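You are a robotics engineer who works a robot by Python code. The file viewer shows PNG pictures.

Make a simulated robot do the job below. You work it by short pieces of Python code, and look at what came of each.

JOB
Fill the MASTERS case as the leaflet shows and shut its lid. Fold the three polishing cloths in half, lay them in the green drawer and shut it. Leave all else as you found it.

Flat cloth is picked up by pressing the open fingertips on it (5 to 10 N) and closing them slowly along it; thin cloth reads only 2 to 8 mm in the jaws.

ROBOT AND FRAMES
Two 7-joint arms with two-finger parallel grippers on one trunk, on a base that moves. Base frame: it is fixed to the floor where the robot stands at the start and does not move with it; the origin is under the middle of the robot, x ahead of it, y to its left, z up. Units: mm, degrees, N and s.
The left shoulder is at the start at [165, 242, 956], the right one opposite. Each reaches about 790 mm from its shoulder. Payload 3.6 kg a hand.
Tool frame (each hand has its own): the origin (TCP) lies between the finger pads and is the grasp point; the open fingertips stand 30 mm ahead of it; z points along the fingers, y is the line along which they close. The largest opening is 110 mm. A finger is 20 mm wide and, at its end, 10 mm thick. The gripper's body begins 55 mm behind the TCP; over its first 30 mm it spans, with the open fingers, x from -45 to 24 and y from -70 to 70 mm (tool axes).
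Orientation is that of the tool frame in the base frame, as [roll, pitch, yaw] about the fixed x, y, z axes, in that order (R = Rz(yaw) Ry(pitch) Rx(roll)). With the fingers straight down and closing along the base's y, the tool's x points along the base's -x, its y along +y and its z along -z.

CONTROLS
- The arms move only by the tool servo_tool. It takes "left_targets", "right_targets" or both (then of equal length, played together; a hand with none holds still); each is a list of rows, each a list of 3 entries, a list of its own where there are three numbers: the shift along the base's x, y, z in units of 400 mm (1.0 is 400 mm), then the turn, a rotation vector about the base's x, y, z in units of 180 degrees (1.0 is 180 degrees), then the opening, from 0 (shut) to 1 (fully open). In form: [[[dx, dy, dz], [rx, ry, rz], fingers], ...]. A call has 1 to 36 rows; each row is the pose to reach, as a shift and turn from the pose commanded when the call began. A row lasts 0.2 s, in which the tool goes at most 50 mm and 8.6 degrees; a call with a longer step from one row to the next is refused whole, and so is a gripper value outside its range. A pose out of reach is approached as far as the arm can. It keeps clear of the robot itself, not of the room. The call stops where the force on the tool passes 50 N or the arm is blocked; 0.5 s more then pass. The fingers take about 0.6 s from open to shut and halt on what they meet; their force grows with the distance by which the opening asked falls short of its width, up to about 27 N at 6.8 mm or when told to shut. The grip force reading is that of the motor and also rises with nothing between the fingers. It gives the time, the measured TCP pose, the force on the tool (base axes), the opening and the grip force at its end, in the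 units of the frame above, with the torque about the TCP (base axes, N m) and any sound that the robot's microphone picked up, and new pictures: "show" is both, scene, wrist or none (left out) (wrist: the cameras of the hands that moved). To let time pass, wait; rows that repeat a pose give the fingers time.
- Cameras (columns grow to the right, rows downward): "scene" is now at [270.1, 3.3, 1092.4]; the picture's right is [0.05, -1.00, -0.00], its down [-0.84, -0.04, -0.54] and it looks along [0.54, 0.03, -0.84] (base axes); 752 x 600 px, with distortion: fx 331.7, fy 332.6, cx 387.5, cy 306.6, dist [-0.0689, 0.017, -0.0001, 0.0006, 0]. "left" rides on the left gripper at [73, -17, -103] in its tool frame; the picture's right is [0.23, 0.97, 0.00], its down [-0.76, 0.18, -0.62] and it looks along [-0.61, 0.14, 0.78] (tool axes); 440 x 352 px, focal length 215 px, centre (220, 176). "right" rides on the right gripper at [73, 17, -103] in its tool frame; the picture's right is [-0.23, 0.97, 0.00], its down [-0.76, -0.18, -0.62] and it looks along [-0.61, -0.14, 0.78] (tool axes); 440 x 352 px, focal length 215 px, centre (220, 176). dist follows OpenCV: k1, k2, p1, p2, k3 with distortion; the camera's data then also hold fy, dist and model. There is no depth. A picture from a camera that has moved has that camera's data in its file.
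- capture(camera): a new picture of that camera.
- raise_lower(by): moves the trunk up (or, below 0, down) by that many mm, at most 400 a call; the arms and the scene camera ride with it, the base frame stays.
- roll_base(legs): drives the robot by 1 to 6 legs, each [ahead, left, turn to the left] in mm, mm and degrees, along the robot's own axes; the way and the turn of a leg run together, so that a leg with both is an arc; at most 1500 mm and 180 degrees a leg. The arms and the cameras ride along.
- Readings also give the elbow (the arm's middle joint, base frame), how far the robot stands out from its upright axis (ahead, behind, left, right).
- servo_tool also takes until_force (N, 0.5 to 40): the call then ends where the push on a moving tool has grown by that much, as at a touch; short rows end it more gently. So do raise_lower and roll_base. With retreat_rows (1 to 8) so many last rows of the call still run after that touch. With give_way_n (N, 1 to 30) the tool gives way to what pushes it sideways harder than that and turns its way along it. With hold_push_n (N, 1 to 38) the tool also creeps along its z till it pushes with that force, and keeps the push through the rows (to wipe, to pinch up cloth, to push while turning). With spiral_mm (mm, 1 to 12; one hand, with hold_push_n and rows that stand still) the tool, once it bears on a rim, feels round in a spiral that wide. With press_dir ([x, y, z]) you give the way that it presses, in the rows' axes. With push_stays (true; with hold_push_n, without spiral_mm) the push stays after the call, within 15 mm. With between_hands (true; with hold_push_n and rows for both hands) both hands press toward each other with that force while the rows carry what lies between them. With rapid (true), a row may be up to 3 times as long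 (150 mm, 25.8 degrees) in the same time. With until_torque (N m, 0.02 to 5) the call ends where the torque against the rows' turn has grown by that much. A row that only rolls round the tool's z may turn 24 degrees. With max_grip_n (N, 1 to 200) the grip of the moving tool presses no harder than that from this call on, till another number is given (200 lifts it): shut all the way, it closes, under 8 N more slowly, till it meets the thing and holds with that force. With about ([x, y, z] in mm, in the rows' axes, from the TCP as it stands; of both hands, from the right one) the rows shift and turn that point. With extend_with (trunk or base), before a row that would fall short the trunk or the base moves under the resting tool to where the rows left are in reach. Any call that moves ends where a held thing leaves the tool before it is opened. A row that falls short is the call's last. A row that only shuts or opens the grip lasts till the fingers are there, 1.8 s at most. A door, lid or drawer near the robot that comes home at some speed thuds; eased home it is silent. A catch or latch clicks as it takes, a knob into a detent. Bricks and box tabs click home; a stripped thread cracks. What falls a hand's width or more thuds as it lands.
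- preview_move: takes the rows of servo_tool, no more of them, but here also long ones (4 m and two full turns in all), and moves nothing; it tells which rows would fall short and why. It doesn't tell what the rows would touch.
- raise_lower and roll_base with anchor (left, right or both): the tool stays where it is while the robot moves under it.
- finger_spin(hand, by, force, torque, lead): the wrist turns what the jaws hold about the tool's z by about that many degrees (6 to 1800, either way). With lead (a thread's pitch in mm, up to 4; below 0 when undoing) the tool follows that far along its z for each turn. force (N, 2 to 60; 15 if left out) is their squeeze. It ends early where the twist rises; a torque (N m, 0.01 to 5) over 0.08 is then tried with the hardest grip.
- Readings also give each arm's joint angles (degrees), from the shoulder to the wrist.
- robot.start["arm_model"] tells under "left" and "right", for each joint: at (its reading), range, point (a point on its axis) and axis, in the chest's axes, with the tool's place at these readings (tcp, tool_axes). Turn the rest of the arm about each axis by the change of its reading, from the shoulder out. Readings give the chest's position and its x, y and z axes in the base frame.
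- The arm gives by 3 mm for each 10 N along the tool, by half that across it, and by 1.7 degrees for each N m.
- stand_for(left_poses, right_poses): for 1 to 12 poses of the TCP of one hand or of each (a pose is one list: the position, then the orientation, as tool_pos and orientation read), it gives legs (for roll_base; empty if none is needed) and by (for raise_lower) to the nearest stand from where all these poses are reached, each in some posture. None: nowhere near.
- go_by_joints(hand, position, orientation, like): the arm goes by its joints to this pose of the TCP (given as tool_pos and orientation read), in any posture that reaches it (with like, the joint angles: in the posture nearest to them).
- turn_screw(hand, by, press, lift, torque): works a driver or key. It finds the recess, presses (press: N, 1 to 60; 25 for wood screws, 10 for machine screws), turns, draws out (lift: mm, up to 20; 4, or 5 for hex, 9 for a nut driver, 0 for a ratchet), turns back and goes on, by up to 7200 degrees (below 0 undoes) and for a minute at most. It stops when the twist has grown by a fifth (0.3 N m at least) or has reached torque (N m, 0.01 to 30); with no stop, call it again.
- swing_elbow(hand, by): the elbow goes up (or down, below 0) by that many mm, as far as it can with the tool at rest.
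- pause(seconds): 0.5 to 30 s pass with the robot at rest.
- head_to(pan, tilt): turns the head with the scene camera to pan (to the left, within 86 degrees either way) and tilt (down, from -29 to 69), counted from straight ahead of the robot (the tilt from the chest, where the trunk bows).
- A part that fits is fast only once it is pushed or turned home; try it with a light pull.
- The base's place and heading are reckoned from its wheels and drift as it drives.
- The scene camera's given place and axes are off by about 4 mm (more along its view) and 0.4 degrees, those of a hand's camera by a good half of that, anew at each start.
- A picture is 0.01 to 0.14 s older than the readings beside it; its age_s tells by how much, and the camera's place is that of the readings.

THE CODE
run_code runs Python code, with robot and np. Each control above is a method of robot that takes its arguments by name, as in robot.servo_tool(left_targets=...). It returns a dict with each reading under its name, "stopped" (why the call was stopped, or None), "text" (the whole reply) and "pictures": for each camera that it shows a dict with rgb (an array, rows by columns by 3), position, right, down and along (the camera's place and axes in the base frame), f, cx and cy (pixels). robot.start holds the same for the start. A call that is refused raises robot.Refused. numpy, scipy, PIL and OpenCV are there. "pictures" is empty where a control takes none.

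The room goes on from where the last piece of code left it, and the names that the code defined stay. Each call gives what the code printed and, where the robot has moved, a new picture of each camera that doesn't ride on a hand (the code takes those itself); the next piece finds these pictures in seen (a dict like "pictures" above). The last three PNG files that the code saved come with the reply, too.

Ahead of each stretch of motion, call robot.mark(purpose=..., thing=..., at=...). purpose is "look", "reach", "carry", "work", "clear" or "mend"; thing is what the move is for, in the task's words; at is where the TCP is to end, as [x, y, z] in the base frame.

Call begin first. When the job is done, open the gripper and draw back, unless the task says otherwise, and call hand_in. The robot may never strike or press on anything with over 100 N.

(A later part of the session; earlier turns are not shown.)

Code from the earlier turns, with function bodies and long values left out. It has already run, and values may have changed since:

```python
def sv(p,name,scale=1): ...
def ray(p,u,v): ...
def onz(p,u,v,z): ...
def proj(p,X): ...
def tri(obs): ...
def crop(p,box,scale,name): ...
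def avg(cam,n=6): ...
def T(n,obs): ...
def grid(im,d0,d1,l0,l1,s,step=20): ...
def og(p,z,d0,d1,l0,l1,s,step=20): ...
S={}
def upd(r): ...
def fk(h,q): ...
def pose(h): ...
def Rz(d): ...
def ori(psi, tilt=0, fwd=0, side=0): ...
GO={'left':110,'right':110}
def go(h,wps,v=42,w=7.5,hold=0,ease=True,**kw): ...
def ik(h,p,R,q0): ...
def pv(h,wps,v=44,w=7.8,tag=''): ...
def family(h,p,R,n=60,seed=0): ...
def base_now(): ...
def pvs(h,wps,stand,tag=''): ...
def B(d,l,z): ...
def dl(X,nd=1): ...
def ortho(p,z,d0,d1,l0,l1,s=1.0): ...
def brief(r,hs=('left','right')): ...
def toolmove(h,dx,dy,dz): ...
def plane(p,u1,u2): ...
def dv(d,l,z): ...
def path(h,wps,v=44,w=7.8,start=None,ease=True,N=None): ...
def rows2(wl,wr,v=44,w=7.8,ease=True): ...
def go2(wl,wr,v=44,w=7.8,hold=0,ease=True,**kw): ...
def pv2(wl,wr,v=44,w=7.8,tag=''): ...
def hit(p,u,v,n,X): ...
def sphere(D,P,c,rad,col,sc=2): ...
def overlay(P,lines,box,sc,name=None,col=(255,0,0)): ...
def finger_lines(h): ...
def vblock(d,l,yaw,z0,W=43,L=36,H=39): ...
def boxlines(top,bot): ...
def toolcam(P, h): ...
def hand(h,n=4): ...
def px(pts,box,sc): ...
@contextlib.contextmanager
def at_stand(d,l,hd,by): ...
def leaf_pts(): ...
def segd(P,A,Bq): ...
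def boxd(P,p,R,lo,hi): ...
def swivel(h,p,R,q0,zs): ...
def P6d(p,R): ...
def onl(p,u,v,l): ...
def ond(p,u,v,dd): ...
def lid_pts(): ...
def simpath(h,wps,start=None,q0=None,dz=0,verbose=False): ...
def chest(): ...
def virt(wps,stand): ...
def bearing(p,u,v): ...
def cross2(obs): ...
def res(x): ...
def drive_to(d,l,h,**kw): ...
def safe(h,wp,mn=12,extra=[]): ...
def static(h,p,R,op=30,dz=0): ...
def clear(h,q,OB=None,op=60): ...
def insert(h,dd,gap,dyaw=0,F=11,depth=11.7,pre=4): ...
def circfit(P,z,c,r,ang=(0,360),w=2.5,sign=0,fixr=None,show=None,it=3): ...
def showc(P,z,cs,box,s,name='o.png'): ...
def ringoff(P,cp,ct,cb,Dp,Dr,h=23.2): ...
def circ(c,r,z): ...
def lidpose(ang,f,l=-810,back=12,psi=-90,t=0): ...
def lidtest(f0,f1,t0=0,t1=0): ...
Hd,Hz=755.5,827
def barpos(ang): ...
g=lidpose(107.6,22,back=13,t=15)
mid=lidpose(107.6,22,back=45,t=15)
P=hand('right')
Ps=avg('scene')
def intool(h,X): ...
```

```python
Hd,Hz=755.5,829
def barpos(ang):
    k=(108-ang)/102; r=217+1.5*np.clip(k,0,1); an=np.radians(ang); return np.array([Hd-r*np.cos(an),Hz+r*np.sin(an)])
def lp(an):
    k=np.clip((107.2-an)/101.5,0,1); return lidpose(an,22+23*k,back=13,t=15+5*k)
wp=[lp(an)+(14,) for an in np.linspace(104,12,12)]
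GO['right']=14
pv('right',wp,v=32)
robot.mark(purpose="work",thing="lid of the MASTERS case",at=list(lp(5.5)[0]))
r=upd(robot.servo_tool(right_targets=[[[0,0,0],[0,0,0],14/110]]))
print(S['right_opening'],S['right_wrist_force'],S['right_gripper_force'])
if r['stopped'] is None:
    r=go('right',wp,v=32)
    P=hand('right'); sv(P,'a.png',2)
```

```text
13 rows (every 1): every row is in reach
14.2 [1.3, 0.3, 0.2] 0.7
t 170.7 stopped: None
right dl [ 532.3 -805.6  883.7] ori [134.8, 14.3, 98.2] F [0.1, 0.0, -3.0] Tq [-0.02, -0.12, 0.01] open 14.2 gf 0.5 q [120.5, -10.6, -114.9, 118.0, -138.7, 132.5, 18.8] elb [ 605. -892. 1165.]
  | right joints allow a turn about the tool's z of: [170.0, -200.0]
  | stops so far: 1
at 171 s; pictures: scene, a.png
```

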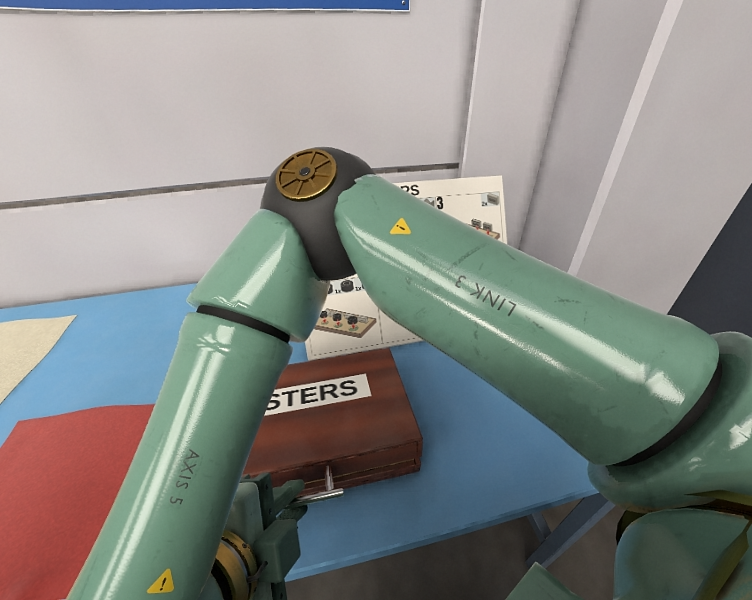

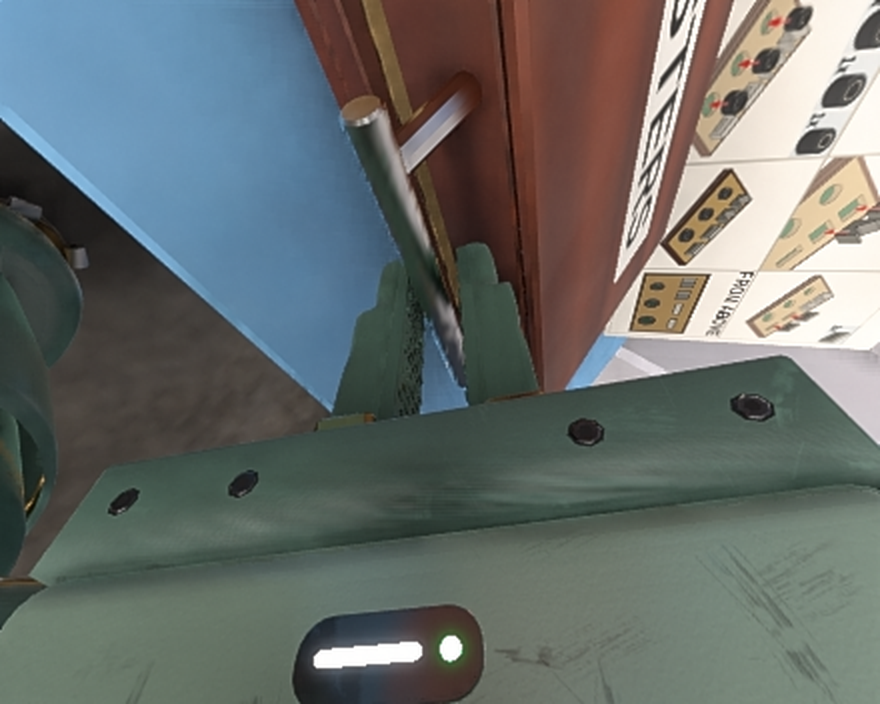

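```python
rows=[[list(dv(-min(k*0.7,2.5),0,-4.5*k)/400),[0,0,0],14/110] for k in range(1,10)]
r=upd(robot.servo_tool(right_targets=rows,until_force=11)); brief(r,('right',))
print(r.get('heard'))
P=hand('right'); sv(P,'a.png',2)
Ps=avg('scene'); crop(Ps,(230,330,440,530),4,'b.png')
```

```text
t 172.9 stopped: stopped in row 8 (right hand): the force on the tool changed by as much as was asked; the commanded pose now lies on the row's line, as far along as the tool got
right dl [ 531.8 -805.6  855.8] ori [134.7, 14.3, 98.3] F [4.1, 1.3, -0.6] Tq [0.01, -0.17, 0.12] open 14.6 gf 1.5 q [116.9, -12.1, -118.3, 116.4, -140.5, 130.6, 21.4] elb [ 603. -885. 1145.]
  | right joints allow a turn about the tool's z of: [170.0, -210.0]
  | heard: thud
  | stops so far: 1
  | stopped in row 8 (right hand): the force on the tool changed by as much as was asked; the commanded pose now lies on the row's line, as far along as the tool got
thud
at 173 s; pictures: scene, a.png, b.png
```

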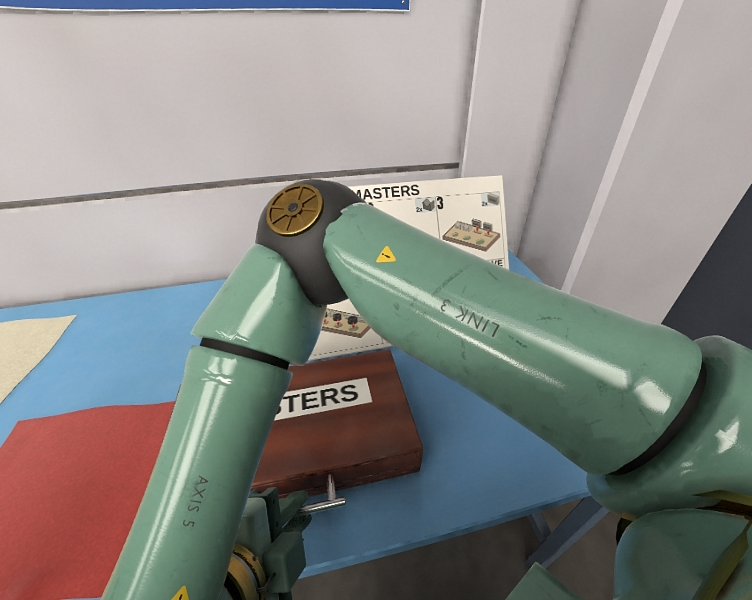

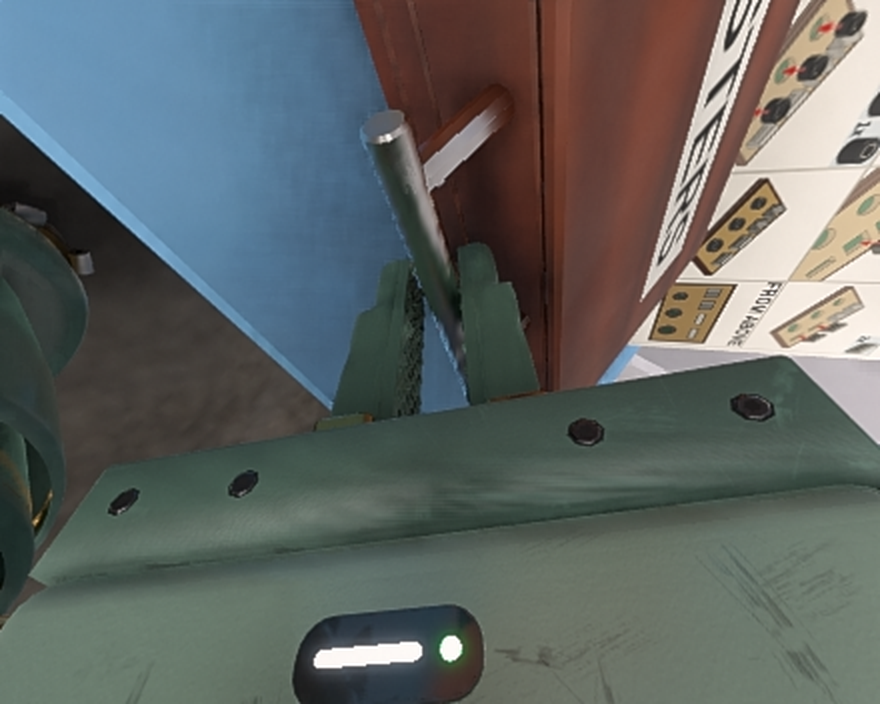

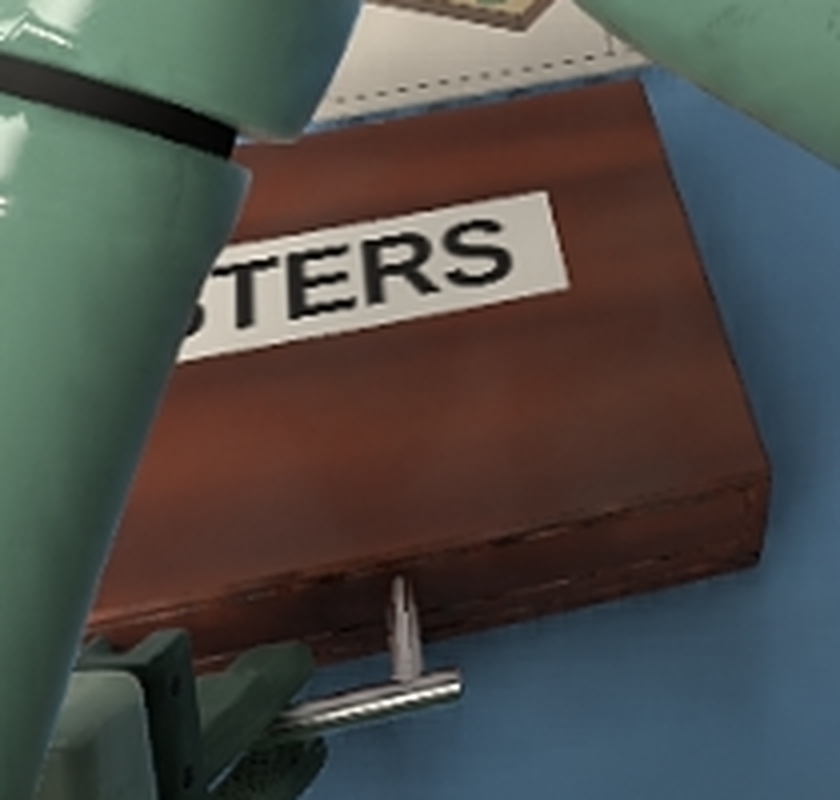

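```python
for k in ['stands out','chest position','chest axes','robot x, y, heading','trunk travel left (down, up)','left_joint angles','left_elbow']: print(k,S[k])
print(robot.start['text'][:1500])
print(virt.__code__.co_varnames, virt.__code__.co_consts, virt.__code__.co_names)
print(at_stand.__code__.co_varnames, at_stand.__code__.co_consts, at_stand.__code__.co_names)
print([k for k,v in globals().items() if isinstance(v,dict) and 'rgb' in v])
PL=hand('left'); sv(PL,'a.png',2)
```

```text
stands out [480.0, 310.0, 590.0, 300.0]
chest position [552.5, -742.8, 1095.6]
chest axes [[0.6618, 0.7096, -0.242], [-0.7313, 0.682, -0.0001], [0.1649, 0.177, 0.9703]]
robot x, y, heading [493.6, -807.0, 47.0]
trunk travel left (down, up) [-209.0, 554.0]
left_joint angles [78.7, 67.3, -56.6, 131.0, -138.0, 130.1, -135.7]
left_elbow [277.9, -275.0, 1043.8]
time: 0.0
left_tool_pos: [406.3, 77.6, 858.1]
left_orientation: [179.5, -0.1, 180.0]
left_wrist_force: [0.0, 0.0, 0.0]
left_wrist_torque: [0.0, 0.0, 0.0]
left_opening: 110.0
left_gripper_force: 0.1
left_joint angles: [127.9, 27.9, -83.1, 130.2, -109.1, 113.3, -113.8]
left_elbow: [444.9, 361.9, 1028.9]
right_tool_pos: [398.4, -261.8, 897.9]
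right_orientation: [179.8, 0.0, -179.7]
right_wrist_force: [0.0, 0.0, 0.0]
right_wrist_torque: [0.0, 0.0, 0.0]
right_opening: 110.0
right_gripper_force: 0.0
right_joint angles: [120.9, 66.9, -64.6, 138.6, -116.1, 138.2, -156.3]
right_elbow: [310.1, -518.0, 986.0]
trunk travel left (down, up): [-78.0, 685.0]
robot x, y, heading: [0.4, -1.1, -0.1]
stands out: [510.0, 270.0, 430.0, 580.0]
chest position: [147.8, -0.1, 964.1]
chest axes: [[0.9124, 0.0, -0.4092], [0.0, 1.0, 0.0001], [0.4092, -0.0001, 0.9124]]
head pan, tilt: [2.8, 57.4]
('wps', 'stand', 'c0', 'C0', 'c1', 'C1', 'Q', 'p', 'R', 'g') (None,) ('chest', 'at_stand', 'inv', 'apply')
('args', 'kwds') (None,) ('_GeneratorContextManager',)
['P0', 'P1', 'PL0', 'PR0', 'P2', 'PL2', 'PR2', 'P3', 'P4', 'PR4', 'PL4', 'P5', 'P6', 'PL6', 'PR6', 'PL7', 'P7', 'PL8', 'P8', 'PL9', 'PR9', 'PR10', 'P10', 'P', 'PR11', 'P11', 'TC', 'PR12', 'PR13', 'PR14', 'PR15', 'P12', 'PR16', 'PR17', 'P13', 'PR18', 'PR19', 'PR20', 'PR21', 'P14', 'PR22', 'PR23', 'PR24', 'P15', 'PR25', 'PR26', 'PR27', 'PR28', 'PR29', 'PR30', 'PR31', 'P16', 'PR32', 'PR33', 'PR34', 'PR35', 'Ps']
at 173 s; pictures: a.png
```

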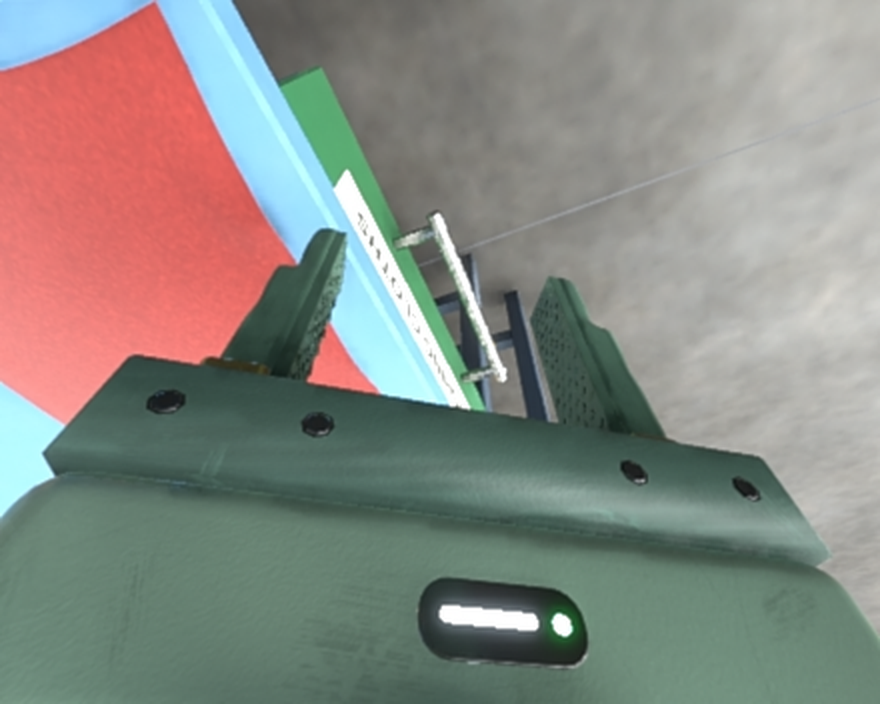

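```python
from PIL import Image, ImageDraw
names=['PL0','PR0','PL2','PR2','PR4','PL4','PL6','PR6','PL7','PL8','PL9','PR9']
W=Image.new('RGB',(440*4,352*3))
for i,n in enumerate(names):
    im=Image.fromarray(np.clip(globals()[n]['rgb'],0,255).astype('uint8')); ImageDraw.Draw(im).text((5,5),n,fill=(255,255,0)); W.paste(im,(440*(i%4),352*(i//4)))
W.save('a.png')
names=['P0','P2','P4','P6','P7','P8']
W=Image.new('RGB',(752*3,600*2))
for i,n in enumerate(names):
    im=Image.fromarray(np.clip(globals()[n]['rgb'],0,255).astype('uint8')); ImageDraw.Draw(im).text((5,5),n,fill=(255,255,0)); W.paste(im,(752*(i%3),600*(i//3)))
W.save('b.png')
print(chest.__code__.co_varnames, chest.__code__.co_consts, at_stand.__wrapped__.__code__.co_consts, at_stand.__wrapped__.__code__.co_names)
```

```text
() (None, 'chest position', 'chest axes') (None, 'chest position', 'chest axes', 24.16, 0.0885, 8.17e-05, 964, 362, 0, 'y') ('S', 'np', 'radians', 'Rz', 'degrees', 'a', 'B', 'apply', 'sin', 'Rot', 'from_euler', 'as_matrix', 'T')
at 173 s; pictures: a.png
```

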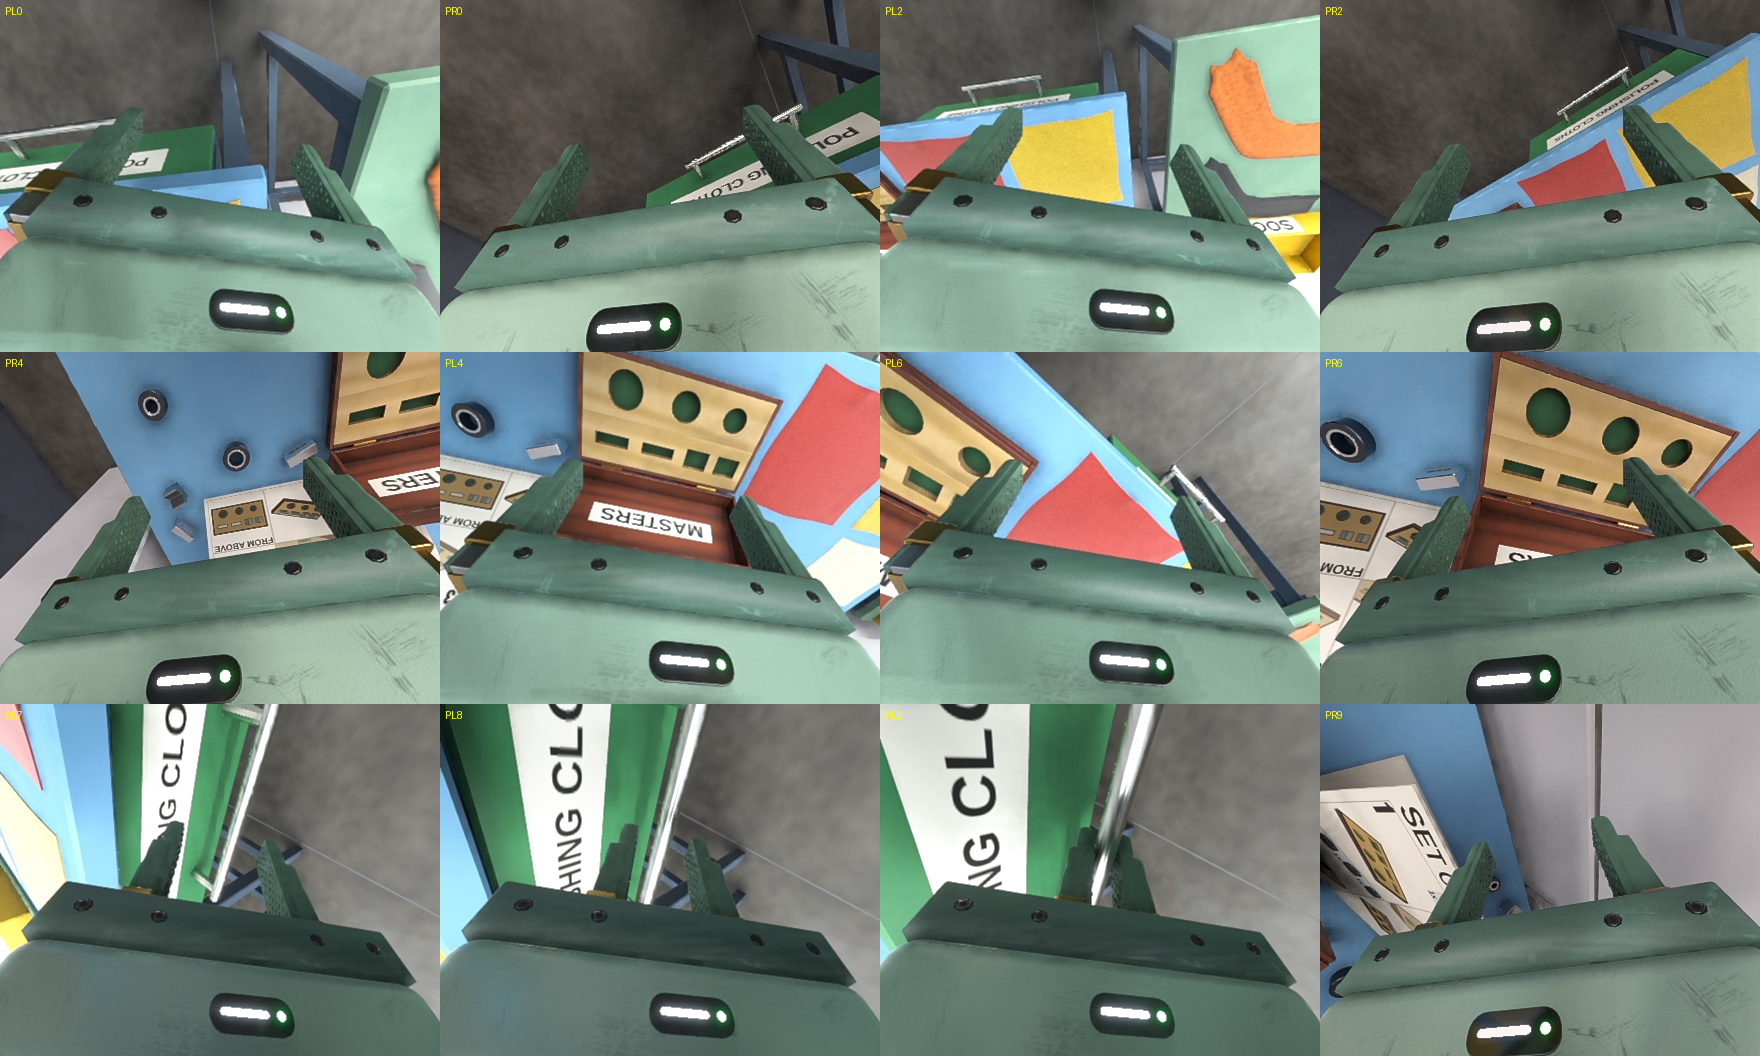

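```python
names=['P0','P2','P4','P6','P7','P8']
W=Image.new('RGB',(752*3,600*2))
for i,n in enumerate(names):
    im=Image.fromarray(np.clip(globals()[n]['rgb'],0,255).astype('uint8')); ImageDraw.Draw(im).text((5,5),n,fill=(255,255,0)); W.paste(im,(752*(i%3),600*(i//3)))
W.resize((1880,1000)).save('c.png')
```

```text
at 173 s; pictures: c.png
```

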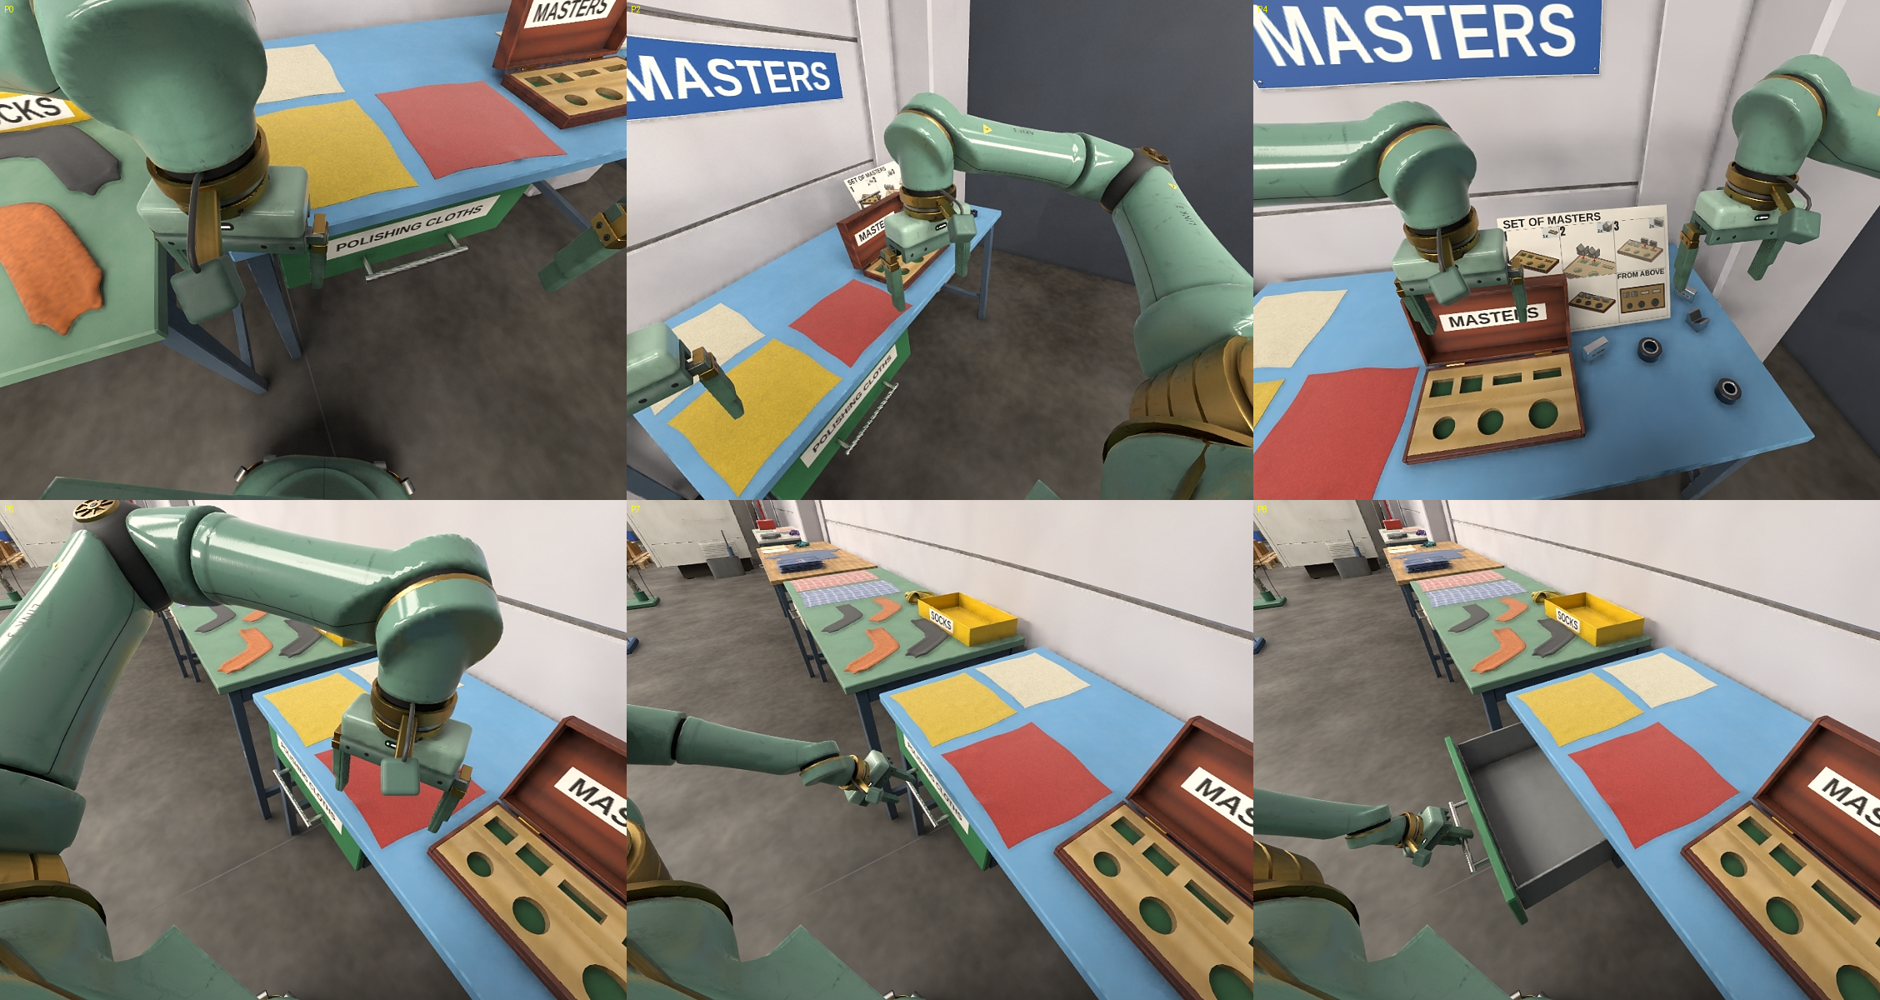

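```python
def short(t):
    return t[:330]
def prev2(wl,wr,stand=None,n=36):
    if stand is not None:
        wl=virt(wl,stand) if wl else wl; wr=virt(wr,stand) if wr else wr
    kw={}
    for h,w in (('left',wl),('right',wr)):
        if not w: continue
        p,R=pose(h)
        kw[h+'_targets']=[[list((q-p)/400),list((Q*R.inv()).as_rotvec()/np.pi),g/110] for q,Q,g in w]
    try: return robot.preview_move(**kw)['text']
    except robot.Refused as e: return 'REF '+str(e)
def pair(d,l,z,g=50,sep=210,t=0,f=0):
    return (B(d,l+sep/2,z),ori(90,t,f),g),(B(d,l-sep/2,z),ori(-90,t,f),g)
def seq(pts,**k):
    pr=[pair(*p,**k) for p in pts]; return [x[0] for x in pr],[x[1] for x in pr]
for d0,by in [(0,130),(40,130),(40,220)]:
    for t in (0,-10,-20):
        st=(d0,-440,0,by)
        wl,wr=seq([(520,-470,960),(650,-478,880),(650,-478,835),(650,-478,960),(450,-440,960),(300,-400,900),(290,-400,780),(340,-400,750),(415,-400,680)],t=t)
        wl=[(B(450,-250,950),ori(70),50)]+wl; wr=[(B(450,-680,950),ori(-70),50)]+wr
        print(st,t,short(prev2(wl,wr,st)))
```

```text
(0, -440, 0, 130) 0 left hand would fall short: row 7, 8 (row 7: joint 4 at its end (1 is at the shoulder); short by 28.0 mm and 0.0 degrees; another posture of the arm reaches the last pose; with extend_with the robot looks for a place from which the rows are in reach)
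(0, -440, 0, 130) -10 left hand would fall short: row 7, 8, 9 (row 7: joint 4 at its end (1 is at the shoulder); short by 41.0 mm and 0.0 degrees; another posture of the arm reaches the last pose; with extend_with the robot looks for a place from which the rows are in reach)
(0, -440, 0, 130) -20 left hand would fall short: row 7, 8, 9 (row 7: joint 4 at its end (1 is at the shoulder); short by 50.0 mm and 0.0 degrees; another posture of the arm reaches the last pose; with extend_with the robot looks for a place from which the rows are in reach)
right hand would fall short: row 7, 8 (row 7: joint 4 at its end (1 is at th
(40, -440, 0, 130) 0 left hand would fall short: row 7, 8, 9 (row 7: joint 4 at its end (1 is at the shoulder); short by 66.0 mm and 0.0 degrees; another posture of the arm reaches the last pose; with extend_with the robot looks for a place from which the rows are in reach)
right hand would fall short: row 7, 8, 9 (row 7: the arm would meet the robo
(40, -440, 0, 130) -10 left hand would fall short: row 7, 8, 9 (row 7: joint 4 at its end (1 is at the shoulder); short by 81.0 mm and 0.0 degrees; another posture of the arm reaches the last pose; with extend_with the robot looks for a place from which the rows are in reach)
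right hand would fall short: row 7, 8, 9 (row 7: joint 4 at its end (1 is at
(40, -440, 0, 130) -20 left hand would fall short: row 7, 8, 9 (row 7: joint 4 at its end (1 is at the shoulder); short by 91.0 mm and 0.0 degrees; another posture of the arm reaches the last pose; with extend_with the robot looks for a place from which the rows are in reach)
right hand would fall short: row 7, 8, 9 (row 7: joint 4 at its end (1 is at
(40, -440, 0, 220) 0 left hand would fall short: row 7 (row 7: joint 4 at its end (1 is at the shoulder); short by 19.0 mm and 0.0 degrees; another posture of the arm reaches the last pose; with extend_with the robot looks for a place from which the rows are in reach)
(40, -440, 0, 220) -10 left hand would fall short: row 7, 8 (row 7: joint 4 at its end (1 is at the shoulder); short by 33.0 mm and 0.0 degrees; another posture of the arm reaches the last pose; with extend_with the robot looks for a place from which the rows are in reach)
(40, -440, 0, 220) -20 left hand would fall short: row 7, 8 (row 7: joint 4 at its end (1 is at the shoulder); short by 40.0 mm and 0.0 degrees; another posture of the arm reaches the last pose; with extend_with the robot looks for a place from which the rows are in reach)
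at 173 s; pictures: scene
```

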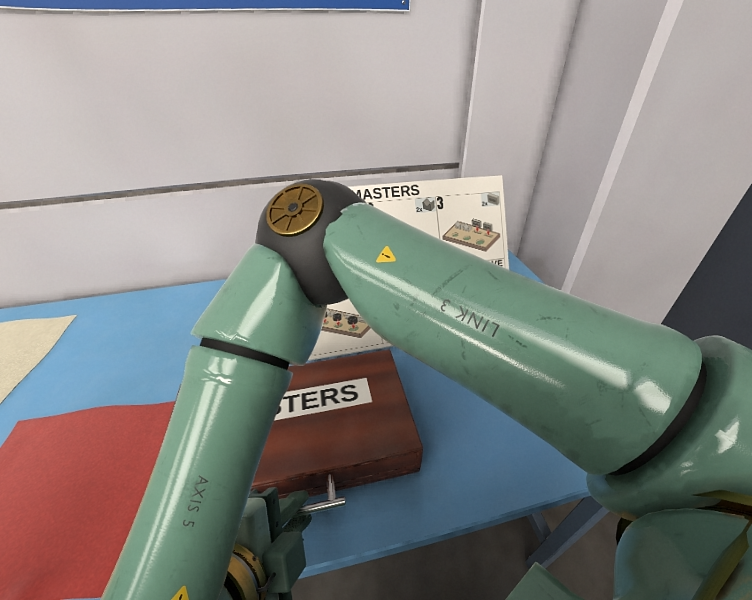

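```python
import re
def fails(t):
    if 'every row is in reach' in t: return 'OK'
    return ' | '.join(re.sub(r'; (with extend_with|the last pose|another posture).*','',x)[:150] for x in t.split('\n') if 'short' in x or 'REF' in x)
st=(0,-440,0,130)
# body probe, fingers down, closing sideways
for z in (600,670,750):
    wl=[(B(450,-250,950),ori(30),0),(B(400,-380,z),ori(0),0)]+[(B(x,-420,z),ori(90),0) for x in range(360,100,-20)]
    wr=[(B(450,-780,950),ori(-70),50)]*len(wl)
    print(z,fails(prev2(wl,wr,st)))
for d0,l0,by in [(0,-440,130),(30,-440,130),(60,-440,130),(30,-440,60),(30,-440,200)]:
    for lg in (-270,-330,-380):
      for f0,f1 in [(40,40),(35,10),(35,0)]:
        st=(d0,l0,0,by)
        def gp(x,f): 
            R=ori(90,0,f); return (B(x,lg,668)-R.as_matrix()[:,2]*12,R,14)
        xs=np.linspace(459,179,8)
        wl=[(B(380,-250,900),ori(70),50),(B(400,lg,730),ori(90,0,f0),36)]+[gp(x,f0+(f1-f0)*i/7) for i,x in enumerate(xs)]
        wr=[(B(450,-780,950),ori(-70),50)]*len(wl)
        print(st,lg,(f0,f1),fails(prev2(wl,wr,st)))
```

```text
fall short: row 2, 3, 4, 5, 6, 7, 8, 9, 10 (row 2: joint 4 at its end (1 is at the shoulder); short by 170.0 mm and 37.0 degrees
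(30, -440, 0, 130) -330 (35, 0) left hand would fall short: row 2, 3, 4, 5, 6, 7, 8, 9, 10 (row 2: joint 4 at its end (1 is at the shoulder); short by 170.0 mm and 37.0 degrees
(30, -440, 0, 130) -380 (40, 40) left hand would fall short: row 2, 3, 4, 5, 6, 7, 8, 9, 10 (row 2: joint 4 at its end (1 is at the shoulder); short by 190.0 mm and 41.0 degrees; no c
(30, -440, 0, 130) -380 (35, 10) left hand would fall short: row 2, 3, 4, 5, 6, 7, 8, 9, 10 (row 2: joint 4 at its end (1 is at the shoulder); short by 182.0 mm and 35.0 degrees; no c
(30, -440, 0, 130) -380 (35, 0) left hand would fall short: row 2, 3, 4, 7, 8, 9, 10 (row 2: joint 4 at its end (1 is at the shoulder); short by 182.0 mm and 35.0 degrees
(60, -440, 0, 130) -270 (40, 40) left hand would fall short: row 1, 2, 3, 4, 5, 6, 7, 8, 9, 10 (row 1: joint 4 at its end (1 is at the shoulder); short by 43.0 mm and 13.0 degrees | right hand would fall short: row 1, 2 (row 1: joint 4 at its end (1 is at the shoulder); short by 175.0 mm and 40.0 degrees
(60, -440, 0, 130) -270 (35, 10) left hand would fall short: row 1, 2, 3, 4, 5, 6, 7, 8, 9, 10 (row 1: joint 4 at its end (1 is at the shoulder); short by 43.0 mm and 13.0 degrees | right hand would fall short: row 1, 2 (row 1: joint 4 at its end (1 is at the shoulder); short by 175.0 mm and 40.0 degrees
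(60, -440, 0, 130) -270 (35, 0) left hand would fall short: row 1, 2, 3, 4, 5, 6, 7, 8, 9, 10 (row 1: joint 4 at its end (1 is at the shoulder); short by 43.0 mm and 13.0 degrees | right hand would fall short: row 1, 2 (row 1: joint 4 at its end (1 is at the shoulder); short by 175.0 mm and 40.0 degrees
(60, -440, 0, 130) -330 (40, 40) left hand would fall short: row 1, 2, 3, 4, 5, 6, 7, 8, 9, 10 (row 1: joint 4 at its end (1 is at the shoulder); short by 43.0 mm and 13.0 degrees; no | right hand would fall short: row 1, 2 (row 1: joint 4 at its end (1 is at the shoulder); short by 175.0 mm and 40.0 degrees
(60, -440, 0, 130) -330 (35, 10) left hand would fall short: row 1, 2, 3, 4, 5, 6, 7, 8, 9, 10 (row 1: joint 4 at its end (1 is at the shoulder); short by 43.0 mm and 13.0 degrees | right hand would fall short: row 1, 2 (row 1: joint 4 at its end (1 is at the shoulder); short by 175.0 mm and 40.0 degrees
(60, -440, 0, 130) -330 (35, 0) left hand would fall short: row 1, 2, 3, 4, 5, 6, 7, 8, 9, 10 (row 1: joint 4 at its end (1 is at the shoulder); short by 43.0 mm and 13.0 degrees | right hand would fall short: row 1, 2 (row 1: joint 4 at its end (1 is at the shoulder); short by 175.0 mm and 40.0 degrees
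(60, -440, 0, 130) -380 (40, 40) left hand would fall short: row 1, 2, 3, 4, 5, 6, 7, 8, 9, 10 (row 1: joint 4 at its end (1 is at the shoulder); short by 43.0 mm and 13.0 degrees; no | right hand would fall short: row 1, 2 (row 1: joint 4 at its end (1 is at the shoulder); short by 175.0 mm and 40.0 degrees
(60, -440, 0, 130) -380 (35, 10) left hand would fall short: row 1, 2, 3, 4, 5, 6, 7, 8, 9, 10 (row 1: joint 4 at its end (1 is at the shoulder); short by 43.0 mm and 13.0 degrees; no | right hand would fall short: row 1, 2 (row 1: joint 4 at its end (1 is at the shoulder); short by 175.0 mm and 40.0 degrees
(60, -440, 0, 130) -380 (35, 0) left hand would fall short: row 1, 2, 3, 4, 5, 6, 7, 8, 9, 10 (row 1: joint 4 at its end (1 is at the shoulder); short by 43.0 mm and 13.0 degrees; no | right hand would fall short: row 1, 2 (row 1: joint 4 at its end (1 is at the shoulder); short by 175.0 mm and 40.0 degrees
(30, -440, 0, 60) -270 (40, 40) left hand would fall short: row 1, 2, 3, 4, 5, 6, 7, 8, 9, 10 (row 1: joint 4 at its end (1 is at the shoulder); short by 35.0 mm and 10.0 degrees | right hand would fall short: row 1, 2 (row 1: joint 4 at its end (1 is at the shoulder); short by 208.0 mm and 39.0 degrees
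(30, -440, 0, 60) -270 (35, 10) left hand would fall short: row 1, 2, 3, 4, 5, 6, 7, 8, 9, 10 (row 1: joint 4 at its end (1 is at the shoulder); short by 35.0 mm and 10.0 degrees | right hand would fall short: row 1, 2 (row 1: joint 4 at its end (1 is at the shoulder); short by 208.0 mm and 39.0 degrees
(30, -440, 0, 60) -270 (35, 0) left hand would fall short: row 1, 2, 3, 4, 5, 6, 7, 8, 9, 10 (row 1: joint 4 at its end (1 is at the shoulder); short by 35.0 mm and 10.0 degrees | right hand would fall short: row 1, 2 (row 1: joint 4 at its end (1 is at the shoulder); short by 208.0 mm and 39.0 degrees
(30, -440, 0, 60) -330 (40, 40) left hand would fall short: row 1, 2, 3, 4, 5, 6, 7, 8, 9, 10 (row 1: joint 4 at its end (1 is at the shoulder); short by 35.0 mm and 10.0 degrees; no | right hand would fall short: row 1, 2 (row 1: joint 4 at its end (1 is at the shoulder); short by 208.0 mm and 39.0 degrees
(30, -440, 0, 60) -330 (35, 10) left hand would fall short: row 1, 2, 3, 4, 5, 6, 7, 8, 9, 10 (row 1: joint 4 at its end (1 is at the shoulder); short by 35.0 mm and 10.0 degrees | right hand would fall short: row 1, 2 (row 1: joint 4 at its end (1 is at the shoulder); short by 208.0 mm and 39.0 degrees
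(30, -440, 0, 60) -330 (35, 0) left hand would fall short: row 1, 2, 3, 4, 5, 6, 7, 8, 9, 10 (row 1: joint 4 at its end (1 is at the shoulder); short by 35.0 mm and 10.0 degrees | right hand would fall short: row 1, 2 (row 1: joint 4 at its end (1 is at the shoulder); short by 208.0 mm and 39.0 degrees
(30, -440, 0, 60) -380 (40, 40) left hand would fall short: row 1, 2, 3, 4, 5, 6, 7, 8, 9, 10 (row 1: joint 4 at its end (1 is at the shoulder); short by 35.0 mm and 10.0 degrees; no | right hand would fall short: row 1, 2 (row 1: joint 4 at its end (1 is at the shoulder); short by 208.0 mm and 39.0 degrees
(30, -440, 0, 60) -380 (35, 10) left hand would fall short: row 1, 2, 3, 4, 5, 6, 7, 8, 9, 10 (row 1: joint 4 at its end (1 is at the shoulder); short by 35.0 mm and 10.0 degrees | right hand would fall short: row 1, 2 (row 1: joint 4 at its end (1 is at the shoulder); short by 208.0 mm and 39.0 degrees
(30, -440, 0, 60) -380 (35, 0) left hand would fall short: row 1, 2, 3, 4, 5, 6, 7, 8, 9, 10 (row 1: joint 4 at its end (1 is at the shoulder); short by 35.0 mm and 10.0 degrees | right hand would fall short: row 1, 2 (row 1: joint 4 at its end (1 is at the shoulder); short by 208.0 mm and 39.0 degrees
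(30, -440, 0, 200) -270 (40, 40) left hand would fall short: row 2, 3, 4, 5, 6, 7, 8, 9, 10 (row 2: joint 5 at its end (1 is at the shoulder); short by 91.0 mm and 24.0 degrees
(30, -440, 0, 200) -270 (35, 10) left hand would fall short: row 2, 3, 4, 5, 6, 7, 8, 9, 10 (row 2: joint 3, 5 at its end (1 is at the shoulder); short by 79.0 mm and 19.0 degrees
(30, -440, 0, 200) -270 (35, 0) left hand would fall short: row 2, 3, 4, 5, 6, 7, 8, 9, 10 (row 2: joint 3, 5 at its end (1 is at the shoulder); short by 79.0 mm and 19.0 degrees
(30, -440, 0, 200) -330 (40, 40) left hand would fall short: row 2, 3, 4, 5, 6, 7, 8, 9, 10 (row 2: joint 3, 5 at its end (1 is at the shoulder); short by 91.0 mm and 22.0 degrees; no
(30, -440, 0, 200) -330 (35, 10) left hand would fall short: row 2, 3, 4, 5, 6, 7, 8, 9, 10 (row 2: joint 3, 5 at its end (1 is at the shoulder); short by 76.0 mm and 16.0 degrees; no
(30, -440, 0, 200) -330 (35, 0) left hand would fall short: row 2, 3, 4, 5, 6, 7, 8, 9, 10 (row 2: joint 3, 5 at its end (1 is at the shoulder); short by 76.0 mm and 16.0 degrees; no
(30, -440, 0, 200) -380 (40, 40) left hand would fall short: row 2, 3, 4, 5, 6, 7, 8, 9, 10 (row 2: joint 3, 5 at its end (1 is at the shoulder); short by 91.0 mm and 19.0 degrees; no
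(30, -440, 0, 200) -380 (35, 10) left hand would fall short: row 2, 3, 4, 5, 6, 7, 8, 9, 10 (row 2: joint 3, 5 at its end (1 is at the shoulder); short by 70.0 mm and 13.0 degrees; no
(30, -440, 0, 200) -380 (35, 0) left hand would fall short: row 2, 3, 4, 5, 6, 7, 9, 10 (row 2: joint 3, 5 at its end (1 is at the shoulder); short by 70.0 mm and 13.0 degrees; no cl
at 173 s; pictures: scene
```

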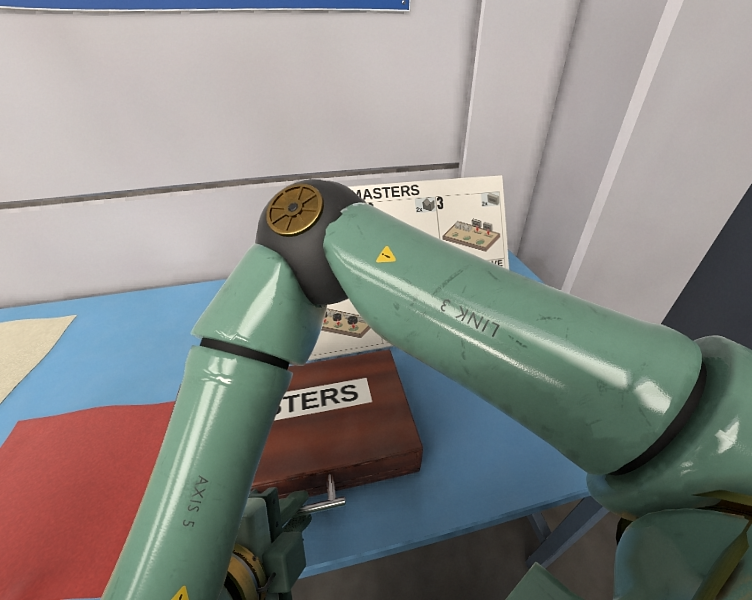

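```python
def fails(t):
    if 'every row is in reach' in t: return 'OK'
    out=[]
    for x in t.split('\n'):
        m=re.match(r'(\w)\w+ hand would fall short: row ([\d, ]+) \(row \d+: ([^;]*); short by ([\d.]+) mm',x)
        if m: 
            rs=m.group(2).split(', '); out.append('%s %s-%s %s %s'%(m.group(1),rs[0],rs[-1],m.group(3).replace(' at its end (1 is at the shoulder)','').replace("the arm would meet the robot's body",'BODY')[:30],m.group(4)))
        elif 'REF' in x or 'short' in x: out.append(x[:80])
    return ' | '.join(out)
st=(0,-440,0,130)
xs=list(range(360,80,-20))
for z in (620,670,720):
  for y in (0,60):
    wl=[(B(500,-350,900),ori(50),0),(B(480,-400,780),ori(70),0),(B(440,-440+y,z),ori(90),0)]+[(B(x,-440+y,z),ori(90),0) for x in xs]
    t=fails(prev2(wl,None,st)); print(z,y,t)
print('row4=',xs[0])
res={}
for lg in (-300,-380):
  for f0,f1 in [(40,40),(35,15),(35,-5)]:
    for t0,t1 in [(0,0),(20,20),(0,25),(-20,-20)]:
        def gp(x,f,t,back=12,g=14): 
            R=ori(90,t,f); return (B(x,lg,668)-R.as_matrix()[:,2]*back,R,g)
        xs2=np.linspace(459,169,8)
        wl=[(B(390,-420,830),ori(80,t0/2,f0/2),40),gp(459,f0,t0,70,36)]+[gp(x,f0+(f1-f0)*i/7,t0+(t1-t0)*i/7) for i,x in enumerate(xs2)]+[gp(169,f1,t1,70,36),(B(170,lg,860),ori(90,t1,min(f1,10)),40)]
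        print(lg,(f0,f1),(t0,t1),fails(prev2(wl,None)))
```

```text
620 0 l 4-17 the arm would meet the other a 27.0
620 60 l 13-17 BODY 16.0
670 0 l 4-17 the arm would meet the other a 50.0
670 60 l 4-17 the arm would meet the other a 43.0
720 0 l 4-17 the arm would meet the other a 75.0
720 60 l 4-17 the arm would meet the other a 80.0
row4= 360
-300 (40, 40) (0, 0) l 9-12 joint 7 18.0
-300 (40, 40) (20, 20) l 2-12 joint 5 34.0
-300 (40, 40) (0, 25) OK
-300 (40, 40) (-20, -20) l 5-12 joint 7 25.0
-300 (35, 15) (0, 0) OK
-300 (35, 15) (20, 20) l 2-5 joint 5 46.0
-300 (35, 15) (0, 25) OK
-300 (35, 15) (-20, -20) l 11-11 joint 7 60.0
-300 (35, -5) (0, 0) OK
-300 (35, -5) (20, 20) l 2-5 joint 5 46.0
-300 (35, -5) (0, 25) l 10-11 joint 5 37.0
-300 (35, -5) (-20, -20) OK
-380 (40, 40) (0, 0) l 10-11 joint 7 20.0
-380 (40, 40) (20, 20) l 2-12 joint 5 74.0
-380 (40, 40) (0, 25) l 12-12 joint 4 67.0
-380 (40, 40) (-20, -20) l 8-12 joint 7 30.0
-380 (35, 15) (0, 0) OK
-380 (35, 15) (20, 20) l 2-12 joint 5 63.0
-380 (35, 15) (0, 25) l 8-12 joint 5 41.0
-380 (35, 15) (-20, -20) OK
-380 (35, -5) (0, 0) OK
-380 (35, -5) (20, 20) l 2-12 joint 5 63.0
-380 (35, -5) (0, 25) l 7-12 joint 5 10.0
-380 (35, -5) (-20, -20) OK
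at 173 s; pictures: scene
```

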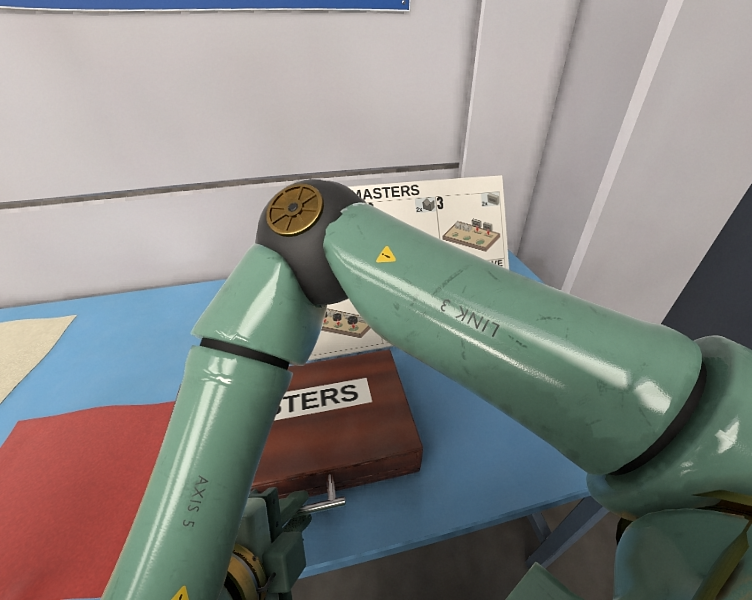

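```python
crop(PL,(185,90,275,205),8,'a.png')
for z in (650,660,670):
    print(z,dl(onz(PL,217.5,107,z)),dl(onz(PL,251.5,189,z)))
for z in (785,795,802):
    print('bench edge',z,dl(onz(PL,116,0,z)),dl(onz(PL,232,203,z)),'red corner',dl(onz(PL,79,2,z)))
```

```text
650 [ 449.9 -424.8  650. ] [ 448.  -215.7  650. ]
660 [ 448.4 -428.3  660. ] [ 446.5 -224.7  660. ]
670 [ 446.9 -431.7  670. ] [ 445.1 -233.8  670. ]
bench edge 785 [ 476.1 -589.8  785. ] [ 465.  -320.3  785. ] red corner [ 506.8 -600.3  785. ]
bench edge 795 [ 472.6 -588.2  795. ] [ 461.9 -330.   795. ] red corner [ 502.1 -598.3  795. ]
bench edge 802 [ 470.2 -587.2  802. ] [ 459.8 -336.9  802. ] red corner [ 498.7 -597.   802. ]
at 173 s; pictures: a.png
```

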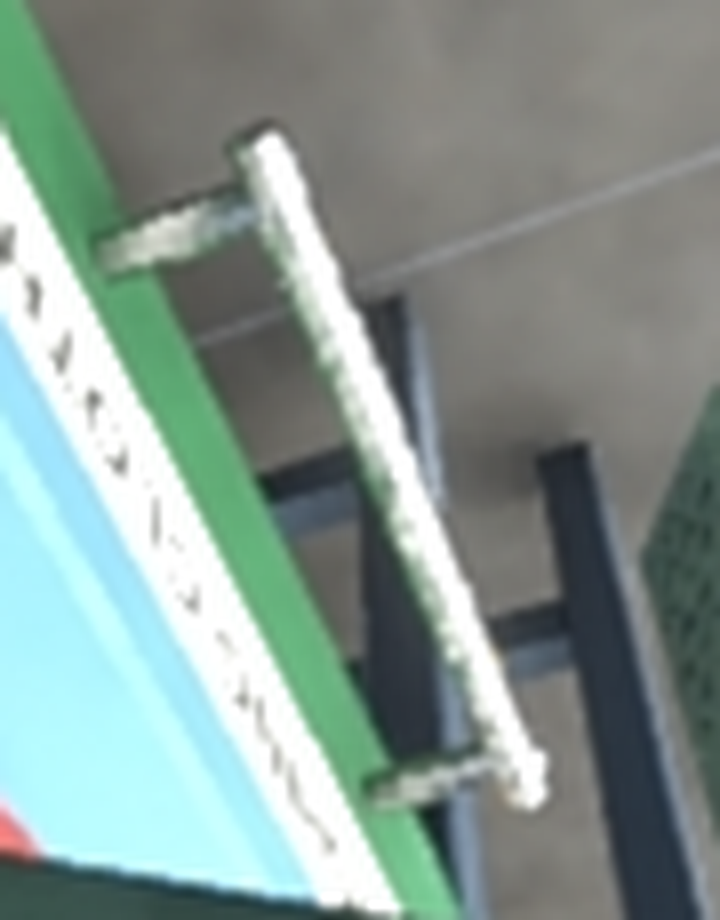

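```python
pr,Rr=pose('right'); ur=Rr.as_matrix()[:,2]; nr=Rr.as_matrix()[:,1]
wr=[(pr-ur*45+nr*2,Rr,26),(B(560,-830,960),ori(-78,10,18),45),(B(690,-965,965),ori(-65),56)]
def gp(x,f,lg=-330,z=662,back=12,g=14,t=0):
    R=ori(90,t,f); return (B(x,lg,z)-R.as_matrix()[:,2]*back,R,g)
wl=[(B(385,-410,845),ori(76,0,22),50),gp(447,40,back=85,g=38)]
print(fails(prev2(wl,wr)))
full=wl+[gp(x,40-30*i/7) for i,x in enumerate(np.linspace(447,157,8))]+[gp(157,10,back=70,g=36),(B(170,-330,860),ori(90,0,5),40)]
print(fails(prev2(full,[wr[0],wr[1]]+[wr[2]]*(len(full)-2))))
print(len(rows2(wl,wr)[0]) if isinstance(rows2(wl,wr),tuple) else type(rows2(wl,wr)))
pv2(wl,wr)
```

```text
REF give rows for one hand, or as many for the one as for the other
OK
11
 11 rows: every row is in reach
at 173 s; pictures: scene
```

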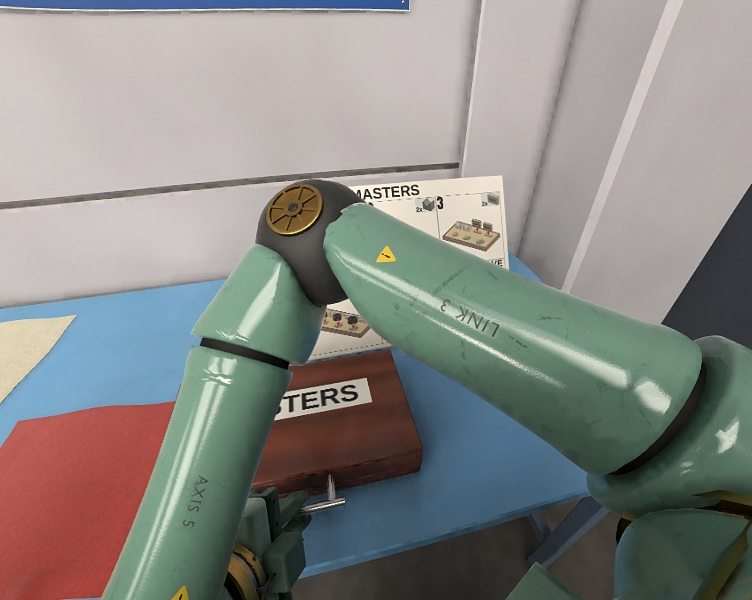

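```python
robot.mark(purpose="clear",thing="lid of the MASTERS case",at=list(wr[-1][0]))
r=go('right',wr)
robot.mark(purpose="look",thing="green drawer and polishing cloths",at=list(pose('left')[0]))
r=upd(robot.head_to(pan=0,tilt=46))
Ps=avg('scene'); PS1=Ps
```

```text
t 175.6 stopped: None
right dl [ 688.  -965.3  965.1] ori [-179.8, 0.0, 136.8] F [0.0, 0.2, 0.2] Tq [-0.03, 0.01, -0.01] open 56.6 gf 0.1 q [124.9, 59.9, -102.0, 121.6, -113.0, 109.4, -64.4] elb [  638. -1250.  1150.]
  | right joints allow a turn about the tool's z of: [270.0, -110.0]
  | stops so far: 1
at 177 s; pictures: scene
```

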